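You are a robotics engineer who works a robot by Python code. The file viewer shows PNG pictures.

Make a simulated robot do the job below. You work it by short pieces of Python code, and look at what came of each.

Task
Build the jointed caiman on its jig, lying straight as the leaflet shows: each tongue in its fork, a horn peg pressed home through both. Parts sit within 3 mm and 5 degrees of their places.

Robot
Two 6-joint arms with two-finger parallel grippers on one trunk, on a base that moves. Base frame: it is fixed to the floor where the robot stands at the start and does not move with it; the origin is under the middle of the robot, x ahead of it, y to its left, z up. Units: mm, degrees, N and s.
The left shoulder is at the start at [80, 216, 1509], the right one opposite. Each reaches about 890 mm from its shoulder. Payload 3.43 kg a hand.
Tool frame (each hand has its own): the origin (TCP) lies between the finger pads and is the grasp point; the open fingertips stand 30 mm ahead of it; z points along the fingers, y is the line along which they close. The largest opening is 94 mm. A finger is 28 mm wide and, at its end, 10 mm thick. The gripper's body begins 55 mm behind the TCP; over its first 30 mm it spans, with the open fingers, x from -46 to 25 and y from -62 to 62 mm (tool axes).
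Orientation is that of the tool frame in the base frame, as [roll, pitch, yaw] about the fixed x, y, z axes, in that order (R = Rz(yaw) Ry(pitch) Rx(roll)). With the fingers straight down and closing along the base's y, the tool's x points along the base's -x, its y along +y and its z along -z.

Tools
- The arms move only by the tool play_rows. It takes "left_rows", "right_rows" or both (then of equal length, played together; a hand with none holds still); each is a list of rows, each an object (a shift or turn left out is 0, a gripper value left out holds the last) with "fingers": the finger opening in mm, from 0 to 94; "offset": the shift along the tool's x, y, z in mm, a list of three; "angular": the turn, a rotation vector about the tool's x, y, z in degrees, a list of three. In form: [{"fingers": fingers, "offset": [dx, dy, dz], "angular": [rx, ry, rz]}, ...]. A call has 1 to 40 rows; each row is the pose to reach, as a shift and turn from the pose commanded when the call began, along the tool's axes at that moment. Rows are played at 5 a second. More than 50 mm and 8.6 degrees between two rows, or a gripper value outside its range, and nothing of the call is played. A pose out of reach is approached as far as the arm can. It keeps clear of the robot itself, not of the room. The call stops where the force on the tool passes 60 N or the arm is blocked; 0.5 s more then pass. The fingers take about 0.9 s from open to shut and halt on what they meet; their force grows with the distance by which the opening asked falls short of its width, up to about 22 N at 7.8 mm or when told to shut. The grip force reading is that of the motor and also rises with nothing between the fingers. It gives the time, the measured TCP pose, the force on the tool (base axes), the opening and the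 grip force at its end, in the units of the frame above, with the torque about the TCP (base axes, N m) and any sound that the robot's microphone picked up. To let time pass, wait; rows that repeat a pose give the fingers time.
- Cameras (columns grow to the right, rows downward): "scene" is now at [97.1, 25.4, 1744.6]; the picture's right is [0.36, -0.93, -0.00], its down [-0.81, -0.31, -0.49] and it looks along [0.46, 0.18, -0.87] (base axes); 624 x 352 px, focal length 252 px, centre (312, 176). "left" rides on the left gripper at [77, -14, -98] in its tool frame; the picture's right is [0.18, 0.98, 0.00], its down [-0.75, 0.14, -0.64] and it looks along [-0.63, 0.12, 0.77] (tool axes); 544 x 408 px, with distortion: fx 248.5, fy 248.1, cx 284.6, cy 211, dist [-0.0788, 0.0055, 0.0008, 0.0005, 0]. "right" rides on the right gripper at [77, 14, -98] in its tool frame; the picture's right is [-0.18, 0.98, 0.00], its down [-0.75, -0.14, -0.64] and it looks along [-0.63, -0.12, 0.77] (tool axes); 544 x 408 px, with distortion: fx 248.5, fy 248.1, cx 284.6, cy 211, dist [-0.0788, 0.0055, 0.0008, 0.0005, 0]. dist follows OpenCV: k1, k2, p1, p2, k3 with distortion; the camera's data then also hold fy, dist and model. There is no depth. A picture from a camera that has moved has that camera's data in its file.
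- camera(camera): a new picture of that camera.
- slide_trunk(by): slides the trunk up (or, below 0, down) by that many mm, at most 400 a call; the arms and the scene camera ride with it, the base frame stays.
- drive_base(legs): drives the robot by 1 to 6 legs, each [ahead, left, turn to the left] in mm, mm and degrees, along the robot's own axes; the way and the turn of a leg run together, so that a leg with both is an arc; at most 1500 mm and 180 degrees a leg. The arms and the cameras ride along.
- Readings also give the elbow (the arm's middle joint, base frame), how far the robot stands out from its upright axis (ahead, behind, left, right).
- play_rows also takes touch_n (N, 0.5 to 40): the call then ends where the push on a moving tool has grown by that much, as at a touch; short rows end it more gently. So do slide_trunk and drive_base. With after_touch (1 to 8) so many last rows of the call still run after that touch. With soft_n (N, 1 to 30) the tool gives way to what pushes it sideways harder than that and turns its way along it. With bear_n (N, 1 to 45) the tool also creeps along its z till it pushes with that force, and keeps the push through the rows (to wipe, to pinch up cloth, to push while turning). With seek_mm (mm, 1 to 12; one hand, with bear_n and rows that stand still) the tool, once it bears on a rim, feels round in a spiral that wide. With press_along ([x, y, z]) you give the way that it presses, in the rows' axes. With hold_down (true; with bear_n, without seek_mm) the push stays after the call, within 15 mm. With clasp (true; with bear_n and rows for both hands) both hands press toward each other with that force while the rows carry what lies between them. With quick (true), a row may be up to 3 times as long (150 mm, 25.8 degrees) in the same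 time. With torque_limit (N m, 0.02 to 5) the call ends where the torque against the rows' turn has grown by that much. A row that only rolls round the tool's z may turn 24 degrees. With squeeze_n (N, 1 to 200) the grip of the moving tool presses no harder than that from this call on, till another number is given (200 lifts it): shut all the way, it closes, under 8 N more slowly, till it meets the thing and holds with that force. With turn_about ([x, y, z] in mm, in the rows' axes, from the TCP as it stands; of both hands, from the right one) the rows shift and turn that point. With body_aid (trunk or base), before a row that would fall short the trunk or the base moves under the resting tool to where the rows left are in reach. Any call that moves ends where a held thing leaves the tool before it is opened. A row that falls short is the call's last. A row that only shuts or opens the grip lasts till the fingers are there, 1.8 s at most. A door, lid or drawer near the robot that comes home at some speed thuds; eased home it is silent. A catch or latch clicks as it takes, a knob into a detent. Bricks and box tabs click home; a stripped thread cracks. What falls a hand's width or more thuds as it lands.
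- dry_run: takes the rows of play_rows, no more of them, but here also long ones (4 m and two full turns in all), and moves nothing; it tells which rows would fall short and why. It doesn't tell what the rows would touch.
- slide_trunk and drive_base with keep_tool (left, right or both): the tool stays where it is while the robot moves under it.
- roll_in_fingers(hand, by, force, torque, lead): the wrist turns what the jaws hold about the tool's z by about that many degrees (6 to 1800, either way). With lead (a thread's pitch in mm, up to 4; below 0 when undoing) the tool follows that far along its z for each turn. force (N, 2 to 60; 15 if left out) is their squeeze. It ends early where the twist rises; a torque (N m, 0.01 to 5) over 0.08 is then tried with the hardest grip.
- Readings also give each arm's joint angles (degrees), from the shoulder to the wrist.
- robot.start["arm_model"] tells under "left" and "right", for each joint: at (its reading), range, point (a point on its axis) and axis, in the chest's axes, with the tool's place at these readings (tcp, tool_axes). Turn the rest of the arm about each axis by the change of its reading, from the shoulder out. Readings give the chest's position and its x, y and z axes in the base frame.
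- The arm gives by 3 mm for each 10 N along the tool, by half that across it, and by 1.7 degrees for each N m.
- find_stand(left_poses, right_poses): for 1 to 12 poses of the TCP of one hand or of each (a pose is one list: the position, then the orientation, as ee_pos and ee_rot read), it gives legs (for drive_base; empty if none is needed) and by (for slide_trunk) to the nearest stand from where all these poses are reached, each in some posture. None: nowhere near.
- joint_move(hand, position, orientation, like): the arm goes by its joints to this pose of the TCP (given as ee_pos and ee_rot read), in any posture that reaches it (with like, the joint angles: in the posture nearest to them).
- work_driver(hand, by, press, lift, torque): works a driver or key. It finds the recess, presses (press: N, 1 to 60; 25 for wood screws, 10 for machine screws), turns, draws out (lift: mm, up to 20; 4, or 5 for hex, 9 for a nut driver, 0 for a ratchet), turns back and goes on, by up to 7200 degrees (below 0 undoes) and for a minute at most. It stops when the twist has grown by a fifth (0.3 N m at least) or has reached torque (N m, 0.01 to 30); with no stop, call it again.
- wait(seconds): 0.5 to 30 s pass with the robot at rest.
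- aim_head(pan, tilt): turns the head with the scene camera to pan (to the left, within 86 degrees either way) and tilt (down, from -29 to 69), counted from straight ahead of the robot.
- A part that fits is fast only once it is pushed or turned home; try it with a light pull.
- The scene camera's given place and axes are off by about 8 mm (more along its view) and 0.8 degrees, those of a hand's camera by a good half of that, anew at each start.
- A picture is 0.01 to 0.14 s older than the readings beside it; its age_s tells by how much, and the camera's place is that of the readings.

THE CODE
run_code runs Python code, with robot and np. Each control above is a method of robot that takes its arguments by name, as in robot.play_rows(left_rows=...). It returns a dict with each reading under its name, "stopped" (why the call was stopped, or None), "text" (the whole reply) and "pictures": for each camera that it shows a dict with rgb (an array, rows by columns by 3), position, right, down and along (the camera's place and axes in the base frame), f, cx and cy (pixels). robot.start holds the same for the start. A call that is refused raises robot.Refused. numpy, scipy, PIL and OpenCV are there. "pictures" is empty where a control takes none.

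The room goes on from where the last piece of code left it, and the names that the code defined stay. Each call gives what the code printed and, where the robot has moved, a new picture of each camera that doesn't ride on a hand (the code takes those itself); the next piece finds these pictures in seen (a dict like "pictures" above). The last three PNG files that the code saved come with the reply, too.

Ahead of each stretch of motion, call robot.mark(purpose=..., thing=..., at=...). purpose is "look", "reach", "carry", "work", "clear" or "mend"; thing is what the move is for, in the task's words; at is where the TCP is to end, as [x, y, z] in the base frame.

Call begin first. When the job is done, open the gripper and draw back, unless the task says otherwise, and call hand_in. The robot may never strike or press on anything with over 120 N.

Request:
begin()

```text
The code runs in /workdir/runs/start0.
time_s: 0.0
left_ee_pos: [383.0, 361.5, 1043.4]
left_ee_rot: [179.9, 0.2, -180.0]
left_force: [-0.5, 0.2, 0.5]
left_ft_torque: [-0.04, 0.01, -0.01]
left_opening: 94.2
left_grip_force: 0.1
left_joint angles: [25.5, -0.7, 0.0, 116.1, 0.0, -115.2, -25.5]
left_elbow: [108.6, 230.2, 1144.7]
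right_ee_pos: [550.1, -427.4, 1044.3]
right_ee_rot: [180.0, 0.0, 180.0]
right_force: [0.0, 0.4, -0.7]
right_ft_torque: [0.0, 0.03, 0.01]
right_opening: 94.1
right_grip_force: 0.2
right_joint angles: [24.3, 27.0, 0.0, 78.1, 0.0, -105.1, -24.3]
right_elbow: [258.9, -297.2, 1203.1]
trunk travel left (down, up): [-840.0, 0.0]
robot x, y, heading: [1.0, -0.1, -0.1]
stands out: [599.0, 332.0, 423.0, 489.0]
chest position: [1.1, 0.2, 1508.2]
chest axes: [[1.0, 0.0, -0.0002], [0.0, 1.0, 0.0], [0.0002, 0.0, 1.0]]
head pan, tilt: [20.9, 60.3]
at 0 s; pictures: scene
```

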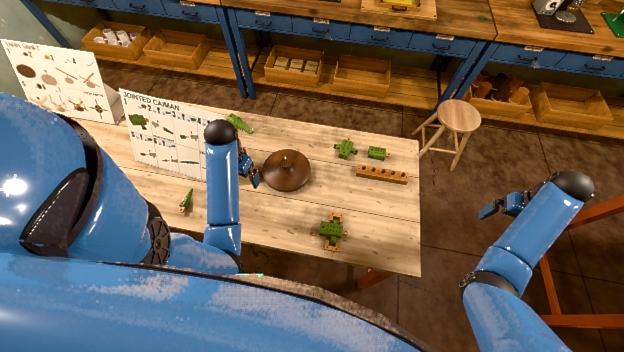

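```python
from PIL import Image
import cv2, json
def save(p,name,s=2,crop=None):
    im=Image.fromarray(p['rgb'])
    if crop: im=im.crop(crop)
    im=im.resize((int(im.width*s),int(im.height*s)),Image.LANCZOS); im.save(name)
print(robot.start.keys())
print(robot.start['arm_model'])
P={}
for c in ['scene','left','right']:
    r=robot.camera(camera=c); p=r['pictures'][c]; P[c]=p
    print({k:v for k,v in p.items() if k!='rgb'})
    save(p,c+'.png',2.5 if c=='scene' else 2)
```

```text
dict_keys(['stopped', 'text', 'time_s', 'left_ee_pos', 'left_ee_rot', 'left_force', 'left_ft_torque', 'left_opening', 'left_grip_force', 'left_joint angles', 'left_elbow', 'right_ee_pos', 'right_ee_rot', 'right_force', 'right_ft_torque', 'right_opening', 'right_grip_force', 'right_joint angles', 'right_elbow', 'trunk travel left (down, up)', 'robot x, y, heading', 'stands out', 'chest position', 'chest axes', 'head pan, tilt', 'pictures', 'arm_model'])
{'left': {'at': [25.52, -0.68, 0.0, 116.12, 0.0, -115.17, -25.52], 'range': [[-107.0, 107.0], [-66.0, 124.0], [0.0, 0.0], [2.0, 147.0], [-164.0, 164.0], [-115.0, 115.0], [-172.0, 172.0]], 'point': [[79.7, 215.7, 102.1], [79.7, 215.7, 0.2], [78.5, 215.1, -108.5], [109.2, 229.7, -362.6], [206.4, 276.1, -352.4], [382.4, 360.1, -259.6], [382.7, 360.3, -329.6]], 'axis': [[-0.0002, 0.0, 1.0], [0.4308, -0.9024, 0.0001], [0.0, 0.0, 0.0], [0.4308, -0.9024, 0.0001], [-0.8149, -0.3891, -0.4297], [0.4309, -0.9024, 0.0001], [-0.0044, -0.002, 1.0]], 'slides': [False, False, False, False, False, False, False], 'tcp': [383.3, 360.6, -464.6], 'tool_axes': [[-1.0, 0.0, -0.0044], [0.0, 1.0, 0.002], [0.0044, 0.002, -1.0]]}, 'right': {'at': [24.29, 27.03, 0.0, 78.11, 0.0, -105.14, -24.3], 'range': [[-107.0, 107.0], [-66.0, 124.0], [0.0, 0.0], [2.0, 147.0], [-164.0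, 164.0], [-115.0, 115.0], [-172.0, 172.0]], 'point': [[79.7, -215.6, 102.1], [79.7, -215.6, 0.2], [124.7, -235.9, -96.6], [259.9, -296.9, -305.8], [358.1, -341.3, -314.9], [548.1, -427.0, -258.5], [548.1, -427.0, -328.5]], 'axis': [[0.0002, 0.0, -1.0], [-0.4114, -0.9114, -0.0001], [0.0, 0.0, 0.0], [-0.4114, -0.9114, -0.0001], [0.8798, -0.3971, 0.2614], [-0.4114, -0.9114, 0.0], [0.0002, -0.0001, -1.0]], 'slides': [False, False, False, False, False, False, False], 'tcp': [548.2, -427.0, -463.5], 'tool_axes': [[-1.0, 0.0, -0.0002], [0.0, 1.0, -0.0001], [0.0002, -0.0001, -1.0]]}}
{'position': array([  97.1,   25.4, 1744.6]), 'right': array([ 3.560e-01, -9.345e-01, -1.000e-04]), 'down': array([-0.8121, -0.3093, -0.4949]), 'along': array([ 0.4624,  0.1763, -0.869 ]), 'f': 251.8, 'cx': 312.0, 'cy': 176.0, 'age_s': 0.05}
{'position': array([ 305.2,  344.4, 1139.6]), 'right': array([-1.837e-01,  9.830e-01,  7.000e-04]), 'down': array([0.7513, 0.1399, 0.6449]), 'along': array([ 0.6339,  0.119 , -0.7642]), 'f': 248.5, 'cx': 284.6, 'cy': 211.0, 'fy': 248.1, 'dist': array([-0.0788,  0.0055,  0.0008,  0.0005,  0.    ]), 'model': 'radial', 'age_s': 0.04}
{'position': array([ 471.5, -412.1, 1143. ]), 'right': array([ 1.836e-01,  9.830e-01, -3.000e-04]), 'down': array([ 0.7545, -0.1407,  0.6409]), 'along': array([ 0.6301, -0.1179, -0.7675]), 'f': 248.5, 'cx': 284.6, 'cy': 211.0, 'fy': 248.1, 'dist': array([-0.0788,  0.0055,  0.0008,  0.0005,  0.    ]), 'model': 'radial', 'age_s': 0.053}
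at 0 s; pictures: scene.png, left.png, right.png
```

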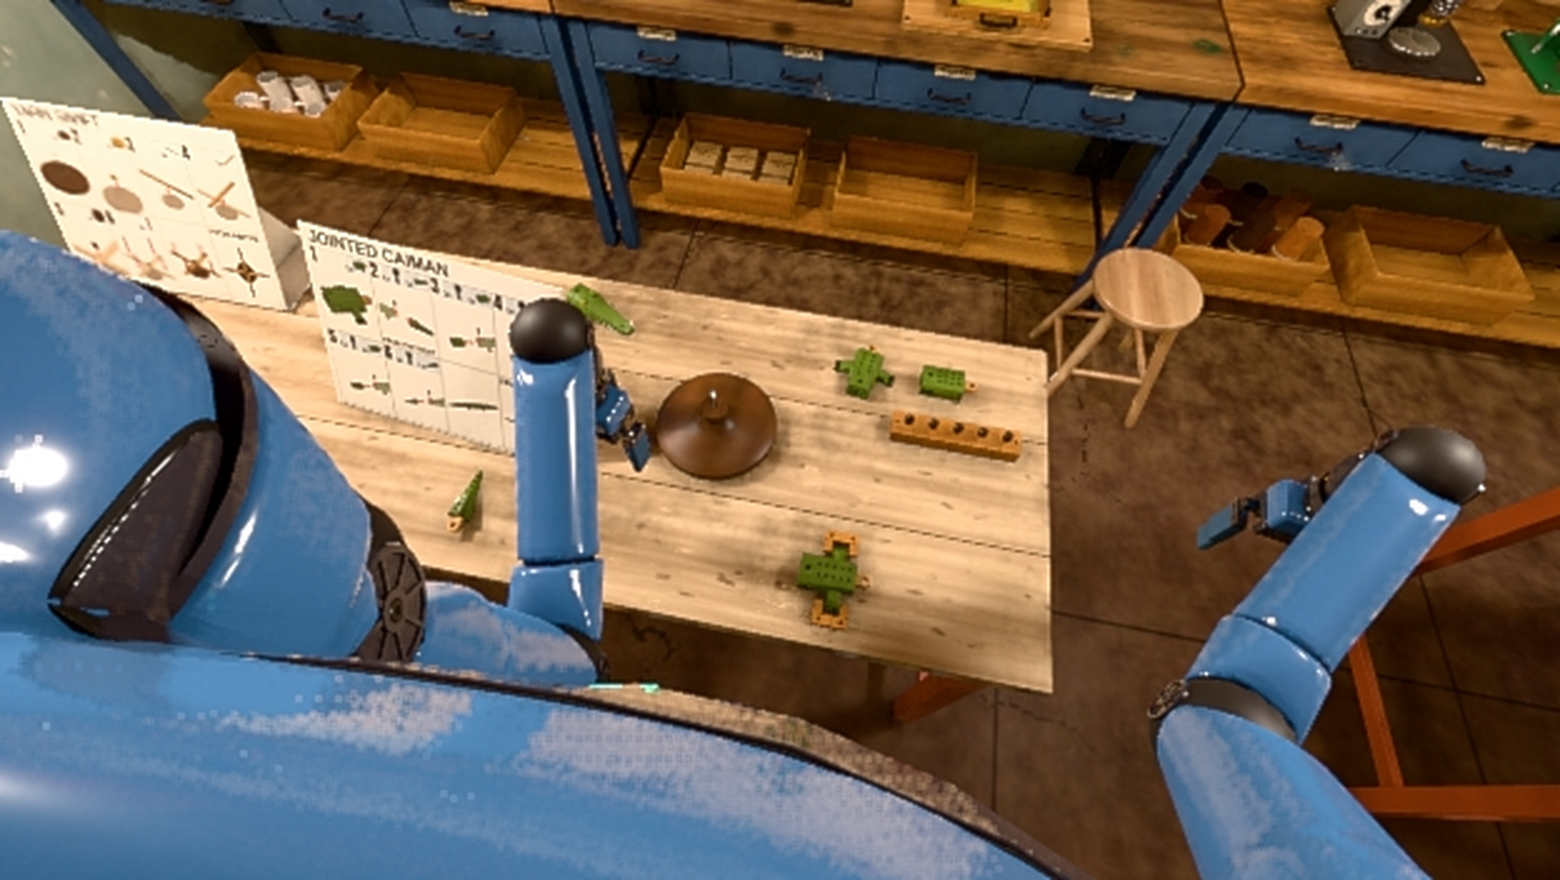

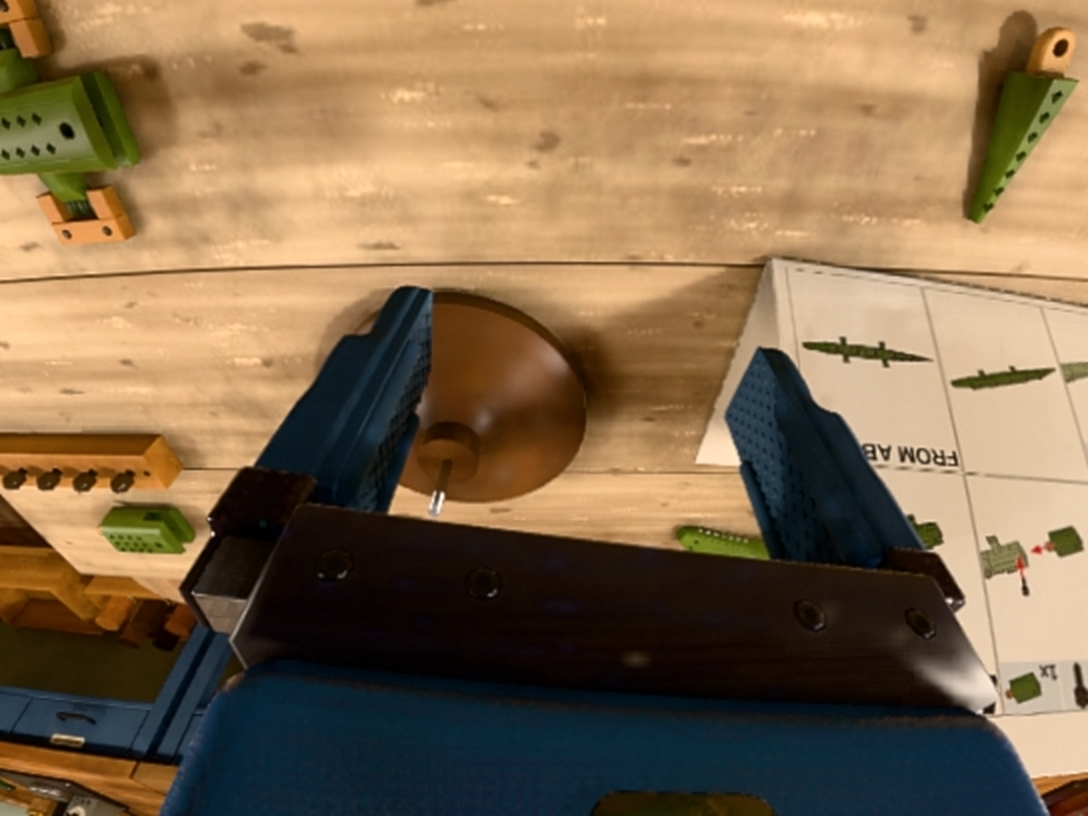

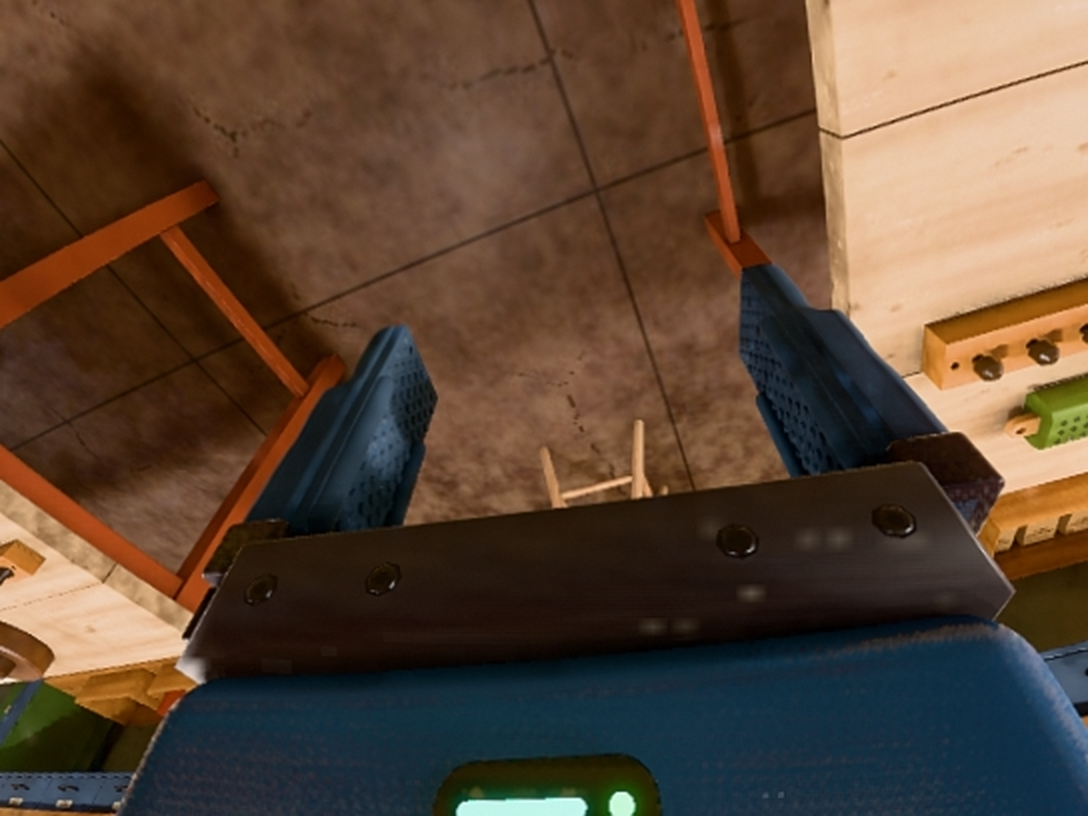

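```python
save(P['scene'],'a.png',9,(110,80,250,190))
save(P['scene'],'b.png',8,(300,120,430,260))
Image.fromarray(P['left']['rgb']).crop((340,110,544,408)).rotate(180).resize((816,1192),Image.LANCZOS).save('c.png')
```

```text
at 0 s; pictures: a.png, b.png, c.png
```

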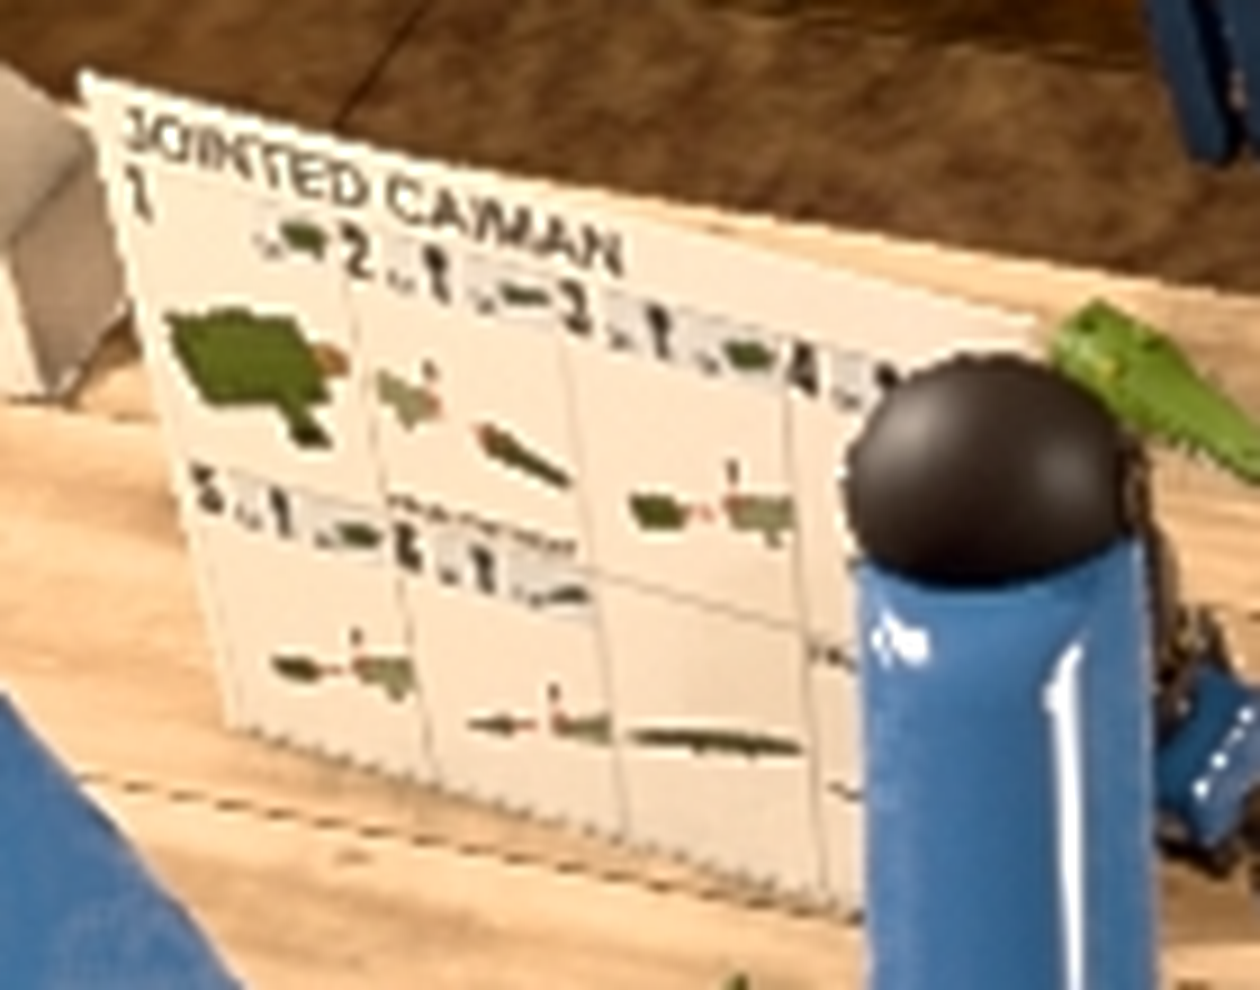

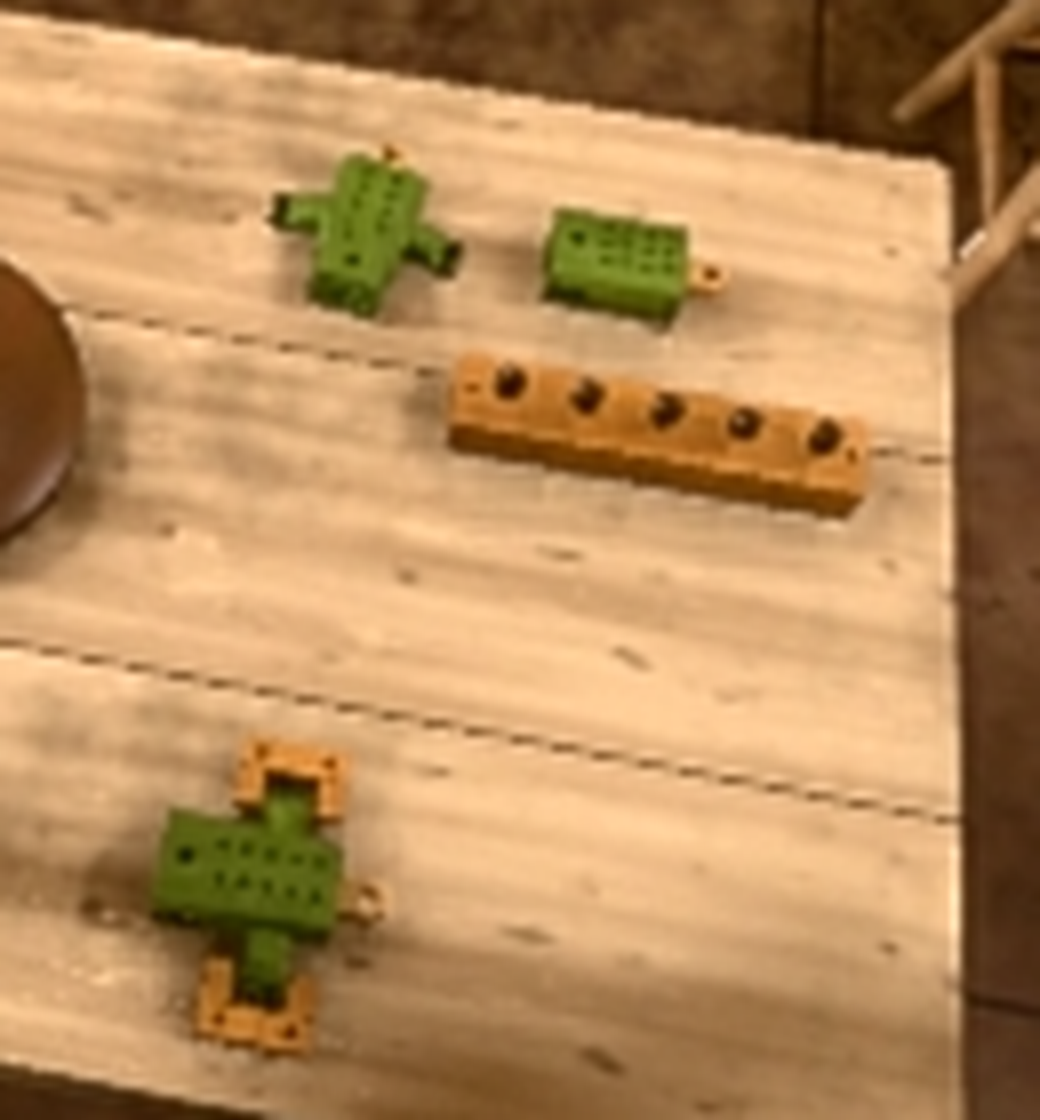

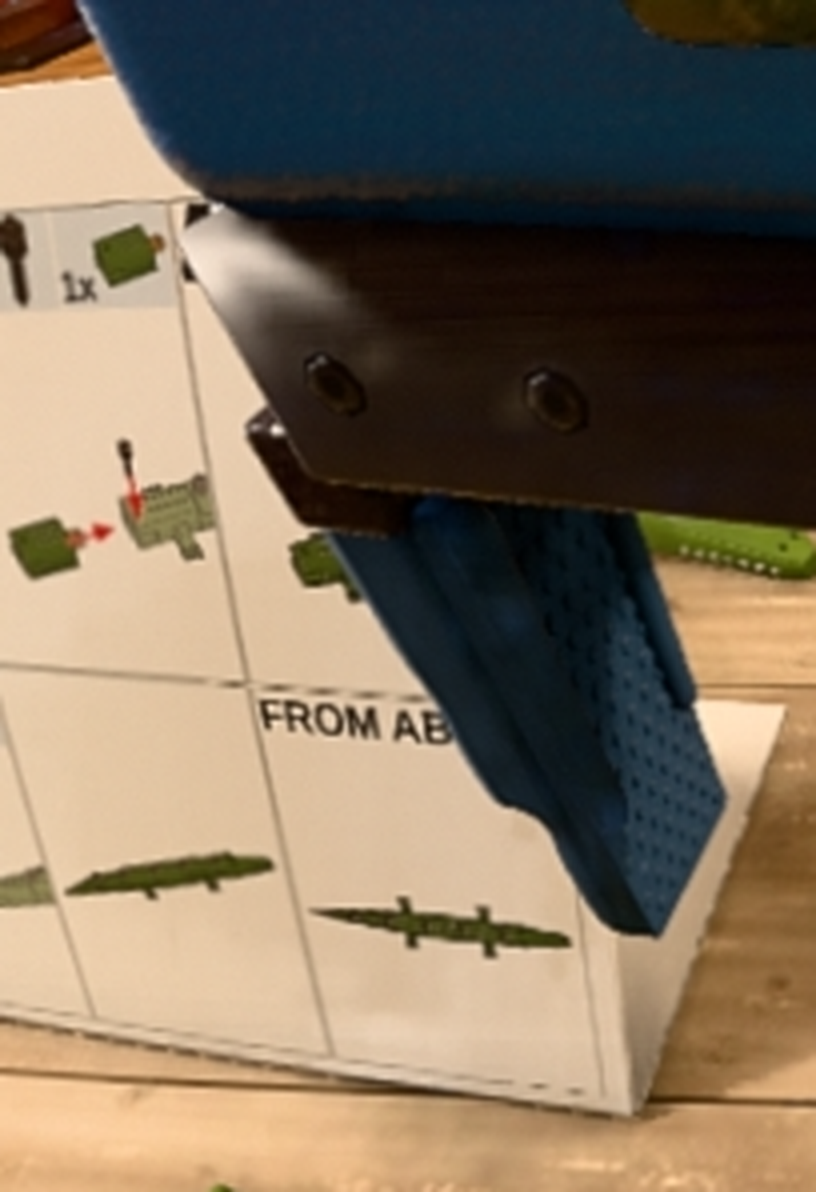

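```python
from scipy.spatial.transform import Rotation as Rot
np.set_printoptions(precision=2,suppress=True,linewidth=160)
def ray(p,u,v):
    if 'dist' in p:
        K=np.array([[p['f'],0,p['cx']],[0,p['fy'],p['cy']],[0,0,1.]])
        x,y=cv2.undistortPointsIter(np.array([[[u,v]]],float),K,np.array(p['dist']),None,None,(3,50,1e-9))[0,0]
    else: x,y=(u-p['cx'])/p['f'],(v-p['cy'])/p['f']
    d=x*np.array(p['right'])+y*np.array(p['down'])+np.array(p['along'])
    return np.array(p['position'],float),d/np.linalg.norm(d)
def onz(p,u,v,z):
    o,d=ray(p,u,v); return o+d*(z-o[2])/d[2]
def proj(p,X):
    X=np.atleast_2d(np.array(X,float))-p['position']
    z=X@p['along']; x=X@p['right']/z; y=X@p['down']/z
    if 'dist' in p:
        k1,k2,p1,p2,k3=p['dist']; r2=x*x+y*y; k=1+k1*r2+k2*r2*r2
        x,y=x*k+2*p1*x*y+p2*(r2+2*x*x), y*k+p1*(r2+2*y*y)+2*p2*x*y
    return np.stack([p['f']*x+p['cx'],p.get('fy',p['f'])*y+p['cy']],1)
def tri(obs):
    A=np.zeros((3,3));b=np.zeros(3);rs=[ray(*o) for o in obs]
    for o,d in rs:
        M=np.eye(3)-np.outer(d,d);A+=M;b+=M@o
    X=np.linalg.solve(A,b)
    return X,[round(float(np.linalg.norm(np.cross(X-o,d))),2) for o,d in rs]
S,L,R_=P['scene'],P['left'],P['right']
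print('tail tongue',tri([(S,181.2,209.2),(L,531,24)]))
print('tail tip',tri([(S,192,188.4),(L,488,110)]))
print('chest hole',tri([(S,323.1,226.6),(L,33.5,65)]))
print('leaflet corner',tri([(S,205,180.5),(L,385,129)]))
print('peg1',tri([(S,363.7,167.8),(L,61,240.5)]))
print('peg5',tri([(S,403,174.5),(R_,494,184)]))
print('belly tongue',tri([(S,389,154.2),(R_,511,213)]))
print('spindle',tri([(S,285,157),(L,218,256)]))
```

```text
tail tongue (array([255.44, 610.21, 844.22]), [12.31, 12.31])
tail tip (array([361.93, 672.42, 778.71]), [10.1, 10.1])
chest hole (array([382.41,  91.52, 866.87]), [0.08, 0.08])
leaflet corner (array([ 158.95,  127.86, 1585.83]), [7.93, 7.93])
peg1 (array([671.75,  18.39, 867.17]), [3.19, 3.19])
peg5 (array([ 716.29, -140.21,  848.15]), [1.99, 1.99])
belly tongue (array([806.8 , -66.03, 830.01]), [0.42, 0.42])
spindle (array([561.01, 310.27, 942.85]), [4.93, 4.93])
at 0 s; pictures: none, as the robot has not moved
```

```python
def ortho(p,z,x0,x1,y0,y1,s=1.0,grid=100):
    # picture: up = +x, left = +y
    xs=np.arange(x1,x0,-1/s); ys=np.arange(y1,y0,-1/s)
    X,Y=np.meshgrid(xs,ys,indexing='ij')
    Pt=np.stack([X.ravel(),Y.ravel(),np.full(X.size,z)],1)
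    uv=proj(p,Pt).astype(np.float32)
    rel=Pt-p['position']; zz=rel@p['along']
    bad=(zz<=0)|(np.hypot(rel@p['right'],rel@p['down'])>1.9*zz); uv[bad]=-10
    im=cv2.remap(p['rgb'],uv[:,0].reshape(X.shape),uv[:,1].reshape(X.shape),cv2.INTER_CUBIC)
    im=np.ascontiguousarray(im)
    if grid:
        for x in np.arange(np.ceil(x0/grid)*grid,x1,grid):
            r=int(round((x1-x)*s)); cv2.line(im,(0,r),(12,r),(0,255,255),1); cv2.putText(im,'%d'%x,(14,r+4),0,0.4,(0,255,255),1)
            for y in np.arange(np.ceil(y0/grid)*grid,y1,grid):
                c=int(round((y1-y)*s)); cv2.drawMarker(im,(c,r),(0,255,255),cv2.MARKER_CROSS,5,1)
        for y in np.arange(np.ceil(y0/grid)*grid,y1,grid):
            c=int(round((y1-y)*s)); cv2.line(im,(c,0),(c,12),(0,255,255),1); cv2.putText(im,'%d'%y,(c-12,24),0,0.4,(0,255,255),1)
    return im
Image.fromarray(ortho(S,820,100,1000,-350,1200,0.9)).save('a.png')
Image.fromarray(ortho(L,820,100,1000,-350,1200,0.9)).save('b.png')
save(R_,'c.png',6,(0,220,140,408))
```

```text
at 0 s; pictures: a.png, b.png, c.png
```

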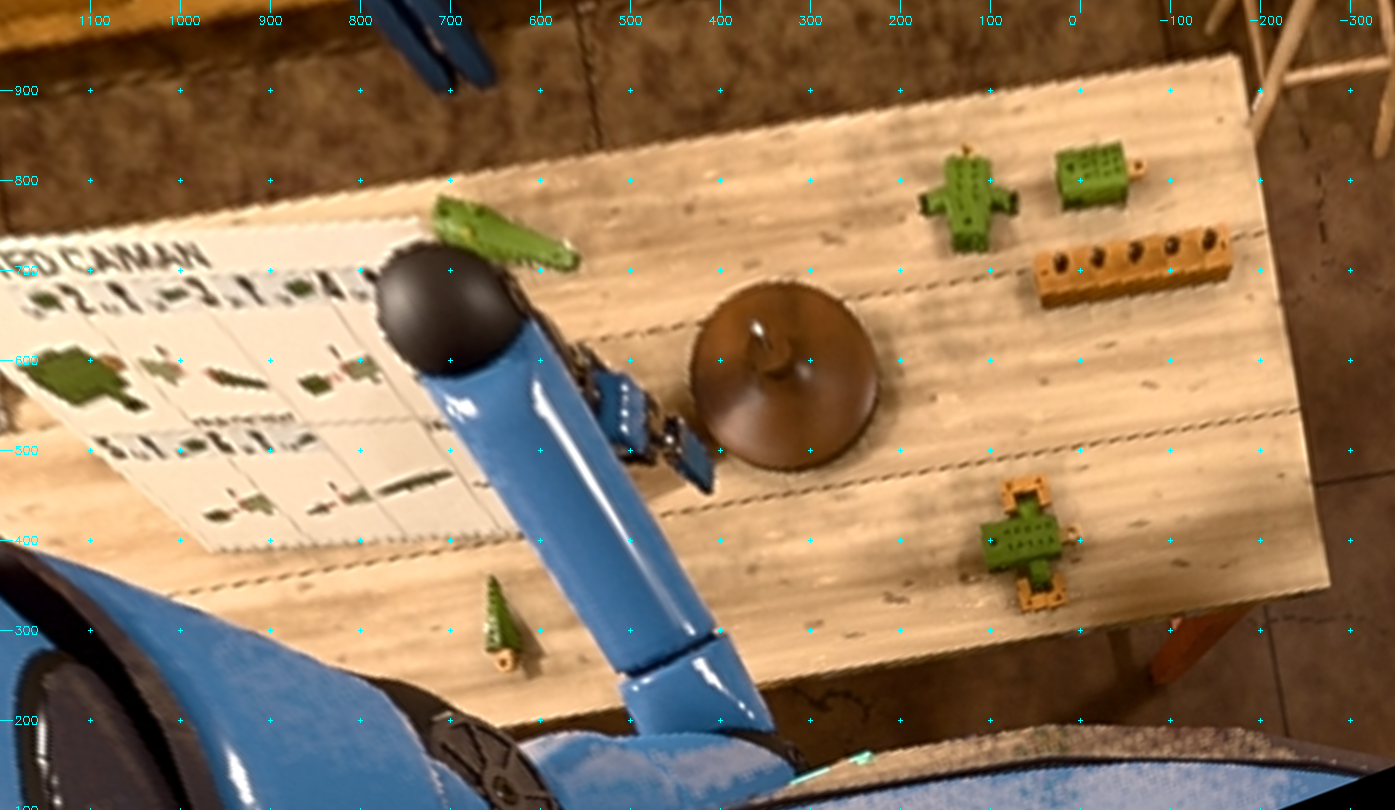

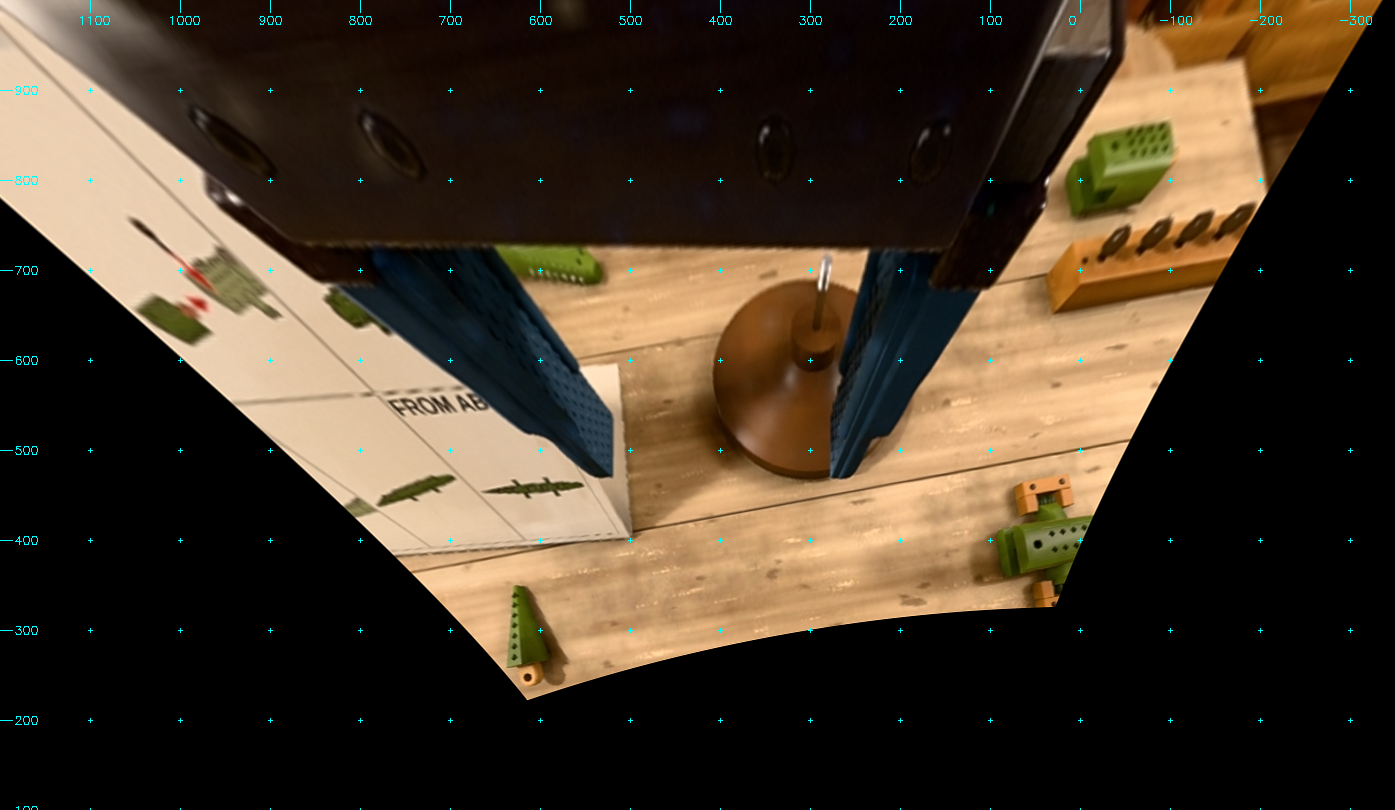

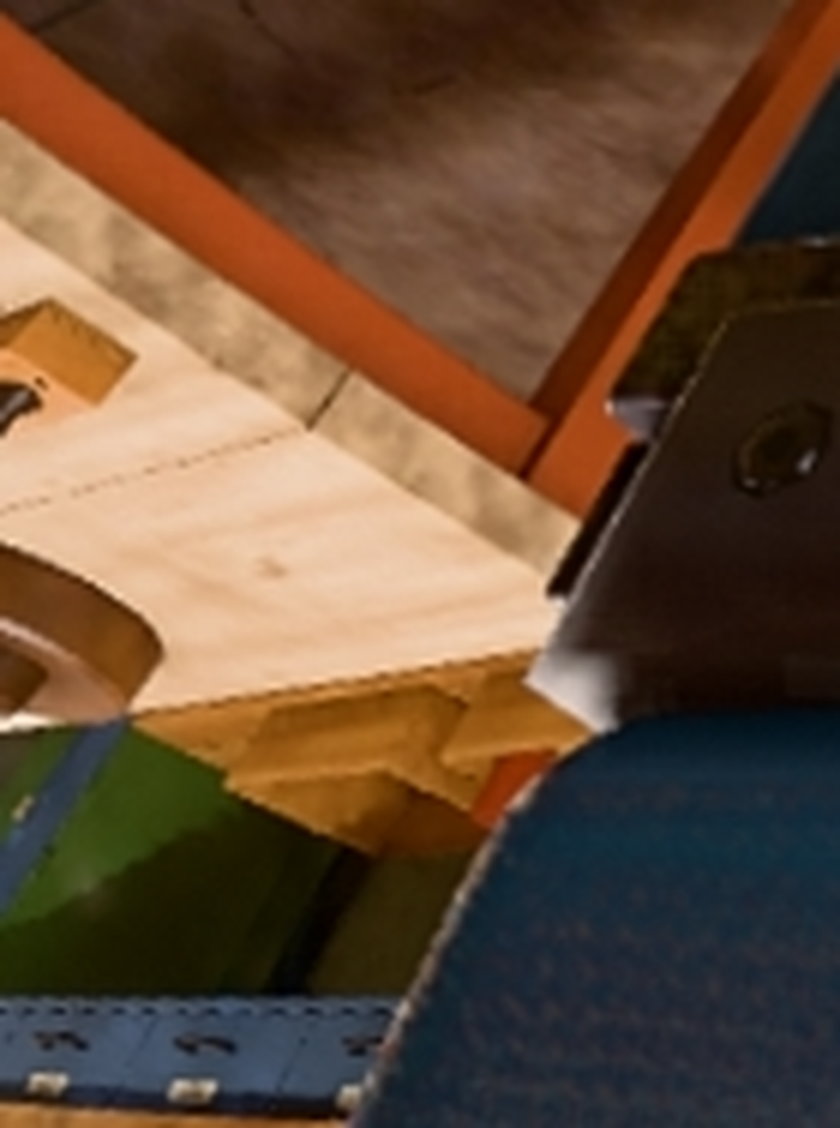

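```python
robot.mark(purpose="look",thing="tail root of the caiman",at=[550,-427,1044])
r=robot.aim_head(pan=-50,tilt=40)
S2=robot.camera(camera='scene')['pictures']['scene']
save(S2,'a.png',2.5)
```

```text
at 2 s; pictures: scene, a.png
```

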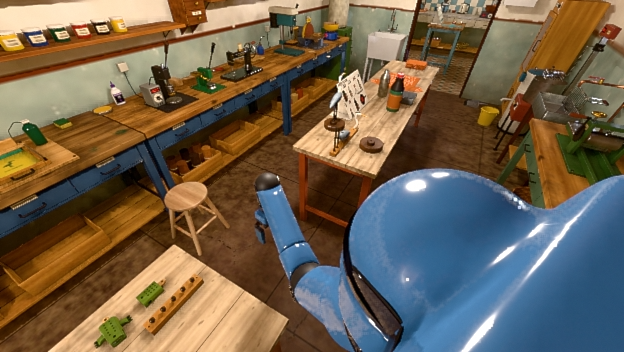

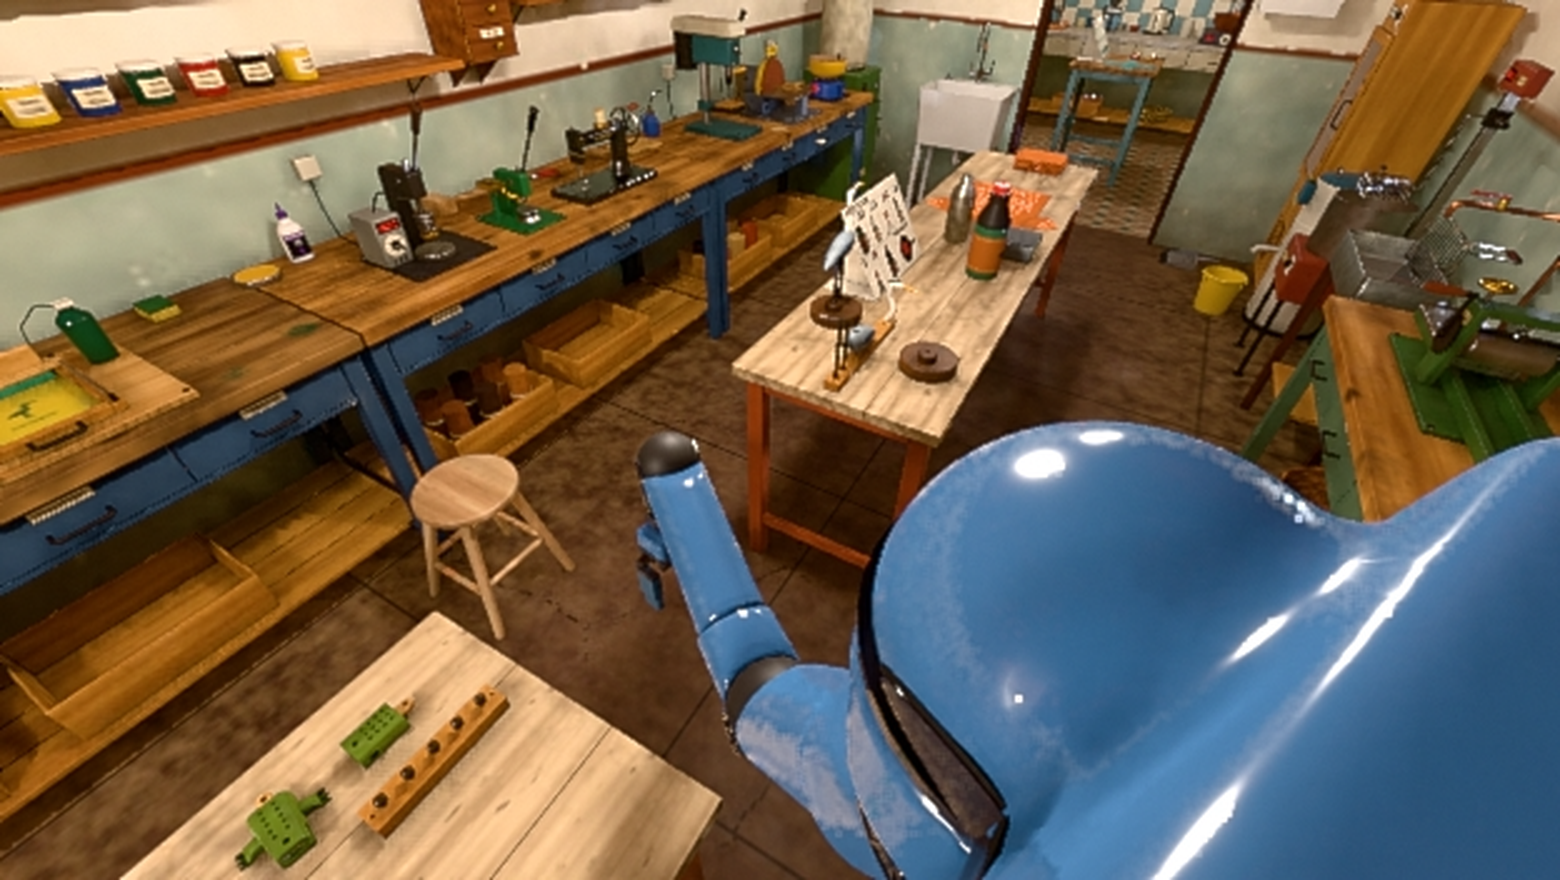

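```python
robot.mark(purpose="look",thing="tail root of the caiman",at=[550,-427,1044])
r=robot.aim_head(pan=50,tilt=48)
S3=robot.camera(camera='scene')['pictures']['scene']
save(S3,'a.png',2.5)
print(S3['position'])
```

```text
[  85.4   65.8 1761.6]
at 4 s; pictures: scene, a.png
```

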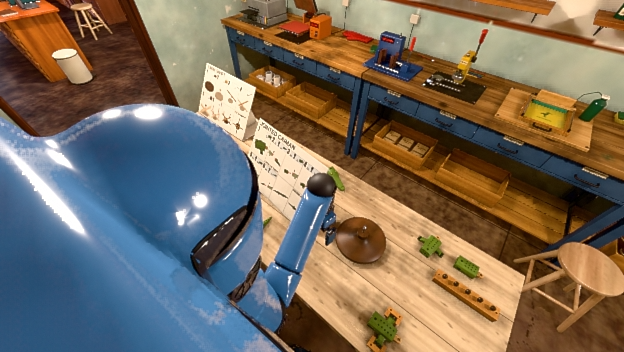

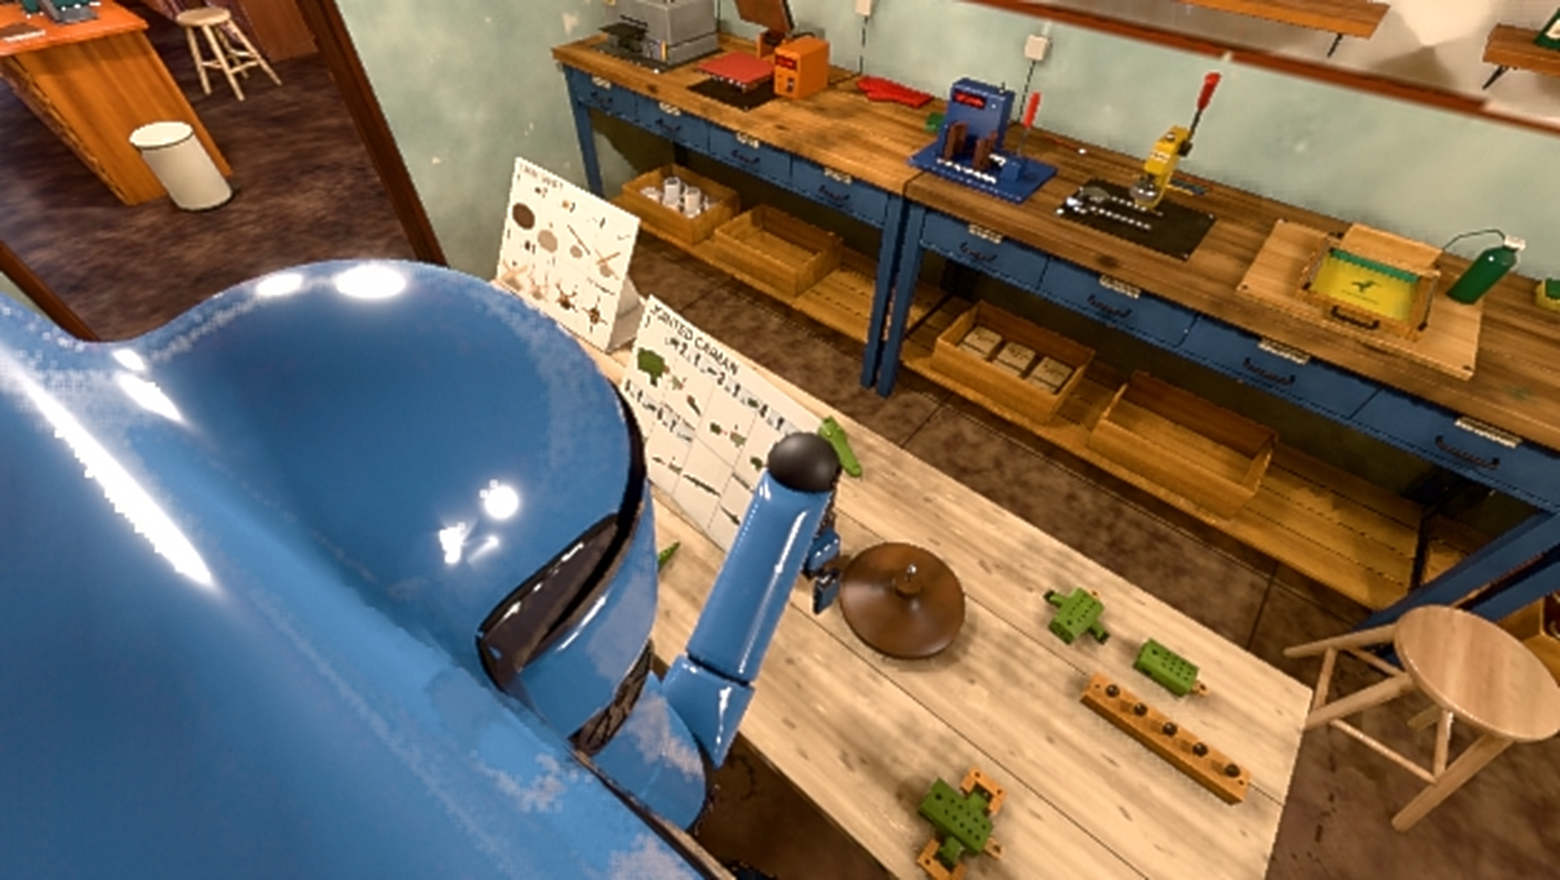

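```python
save(S3,'a.png',8,(230,100,380,260))
save(S,'b.png',8,(330,220,450,310))
save(L,'c.png',5,(330,110,544,408))
print(onz(S,360,287,0), onz(S,366,287,0))
print(onz(R_,370,135,0))
```

```text
[ 373.54 -196.35    0.  ] [ 387.15 -232.08    0.  ]
[1013.75  -93.6     0.  ]
at 4 s; pictures: a.png, b.png, c.png
```

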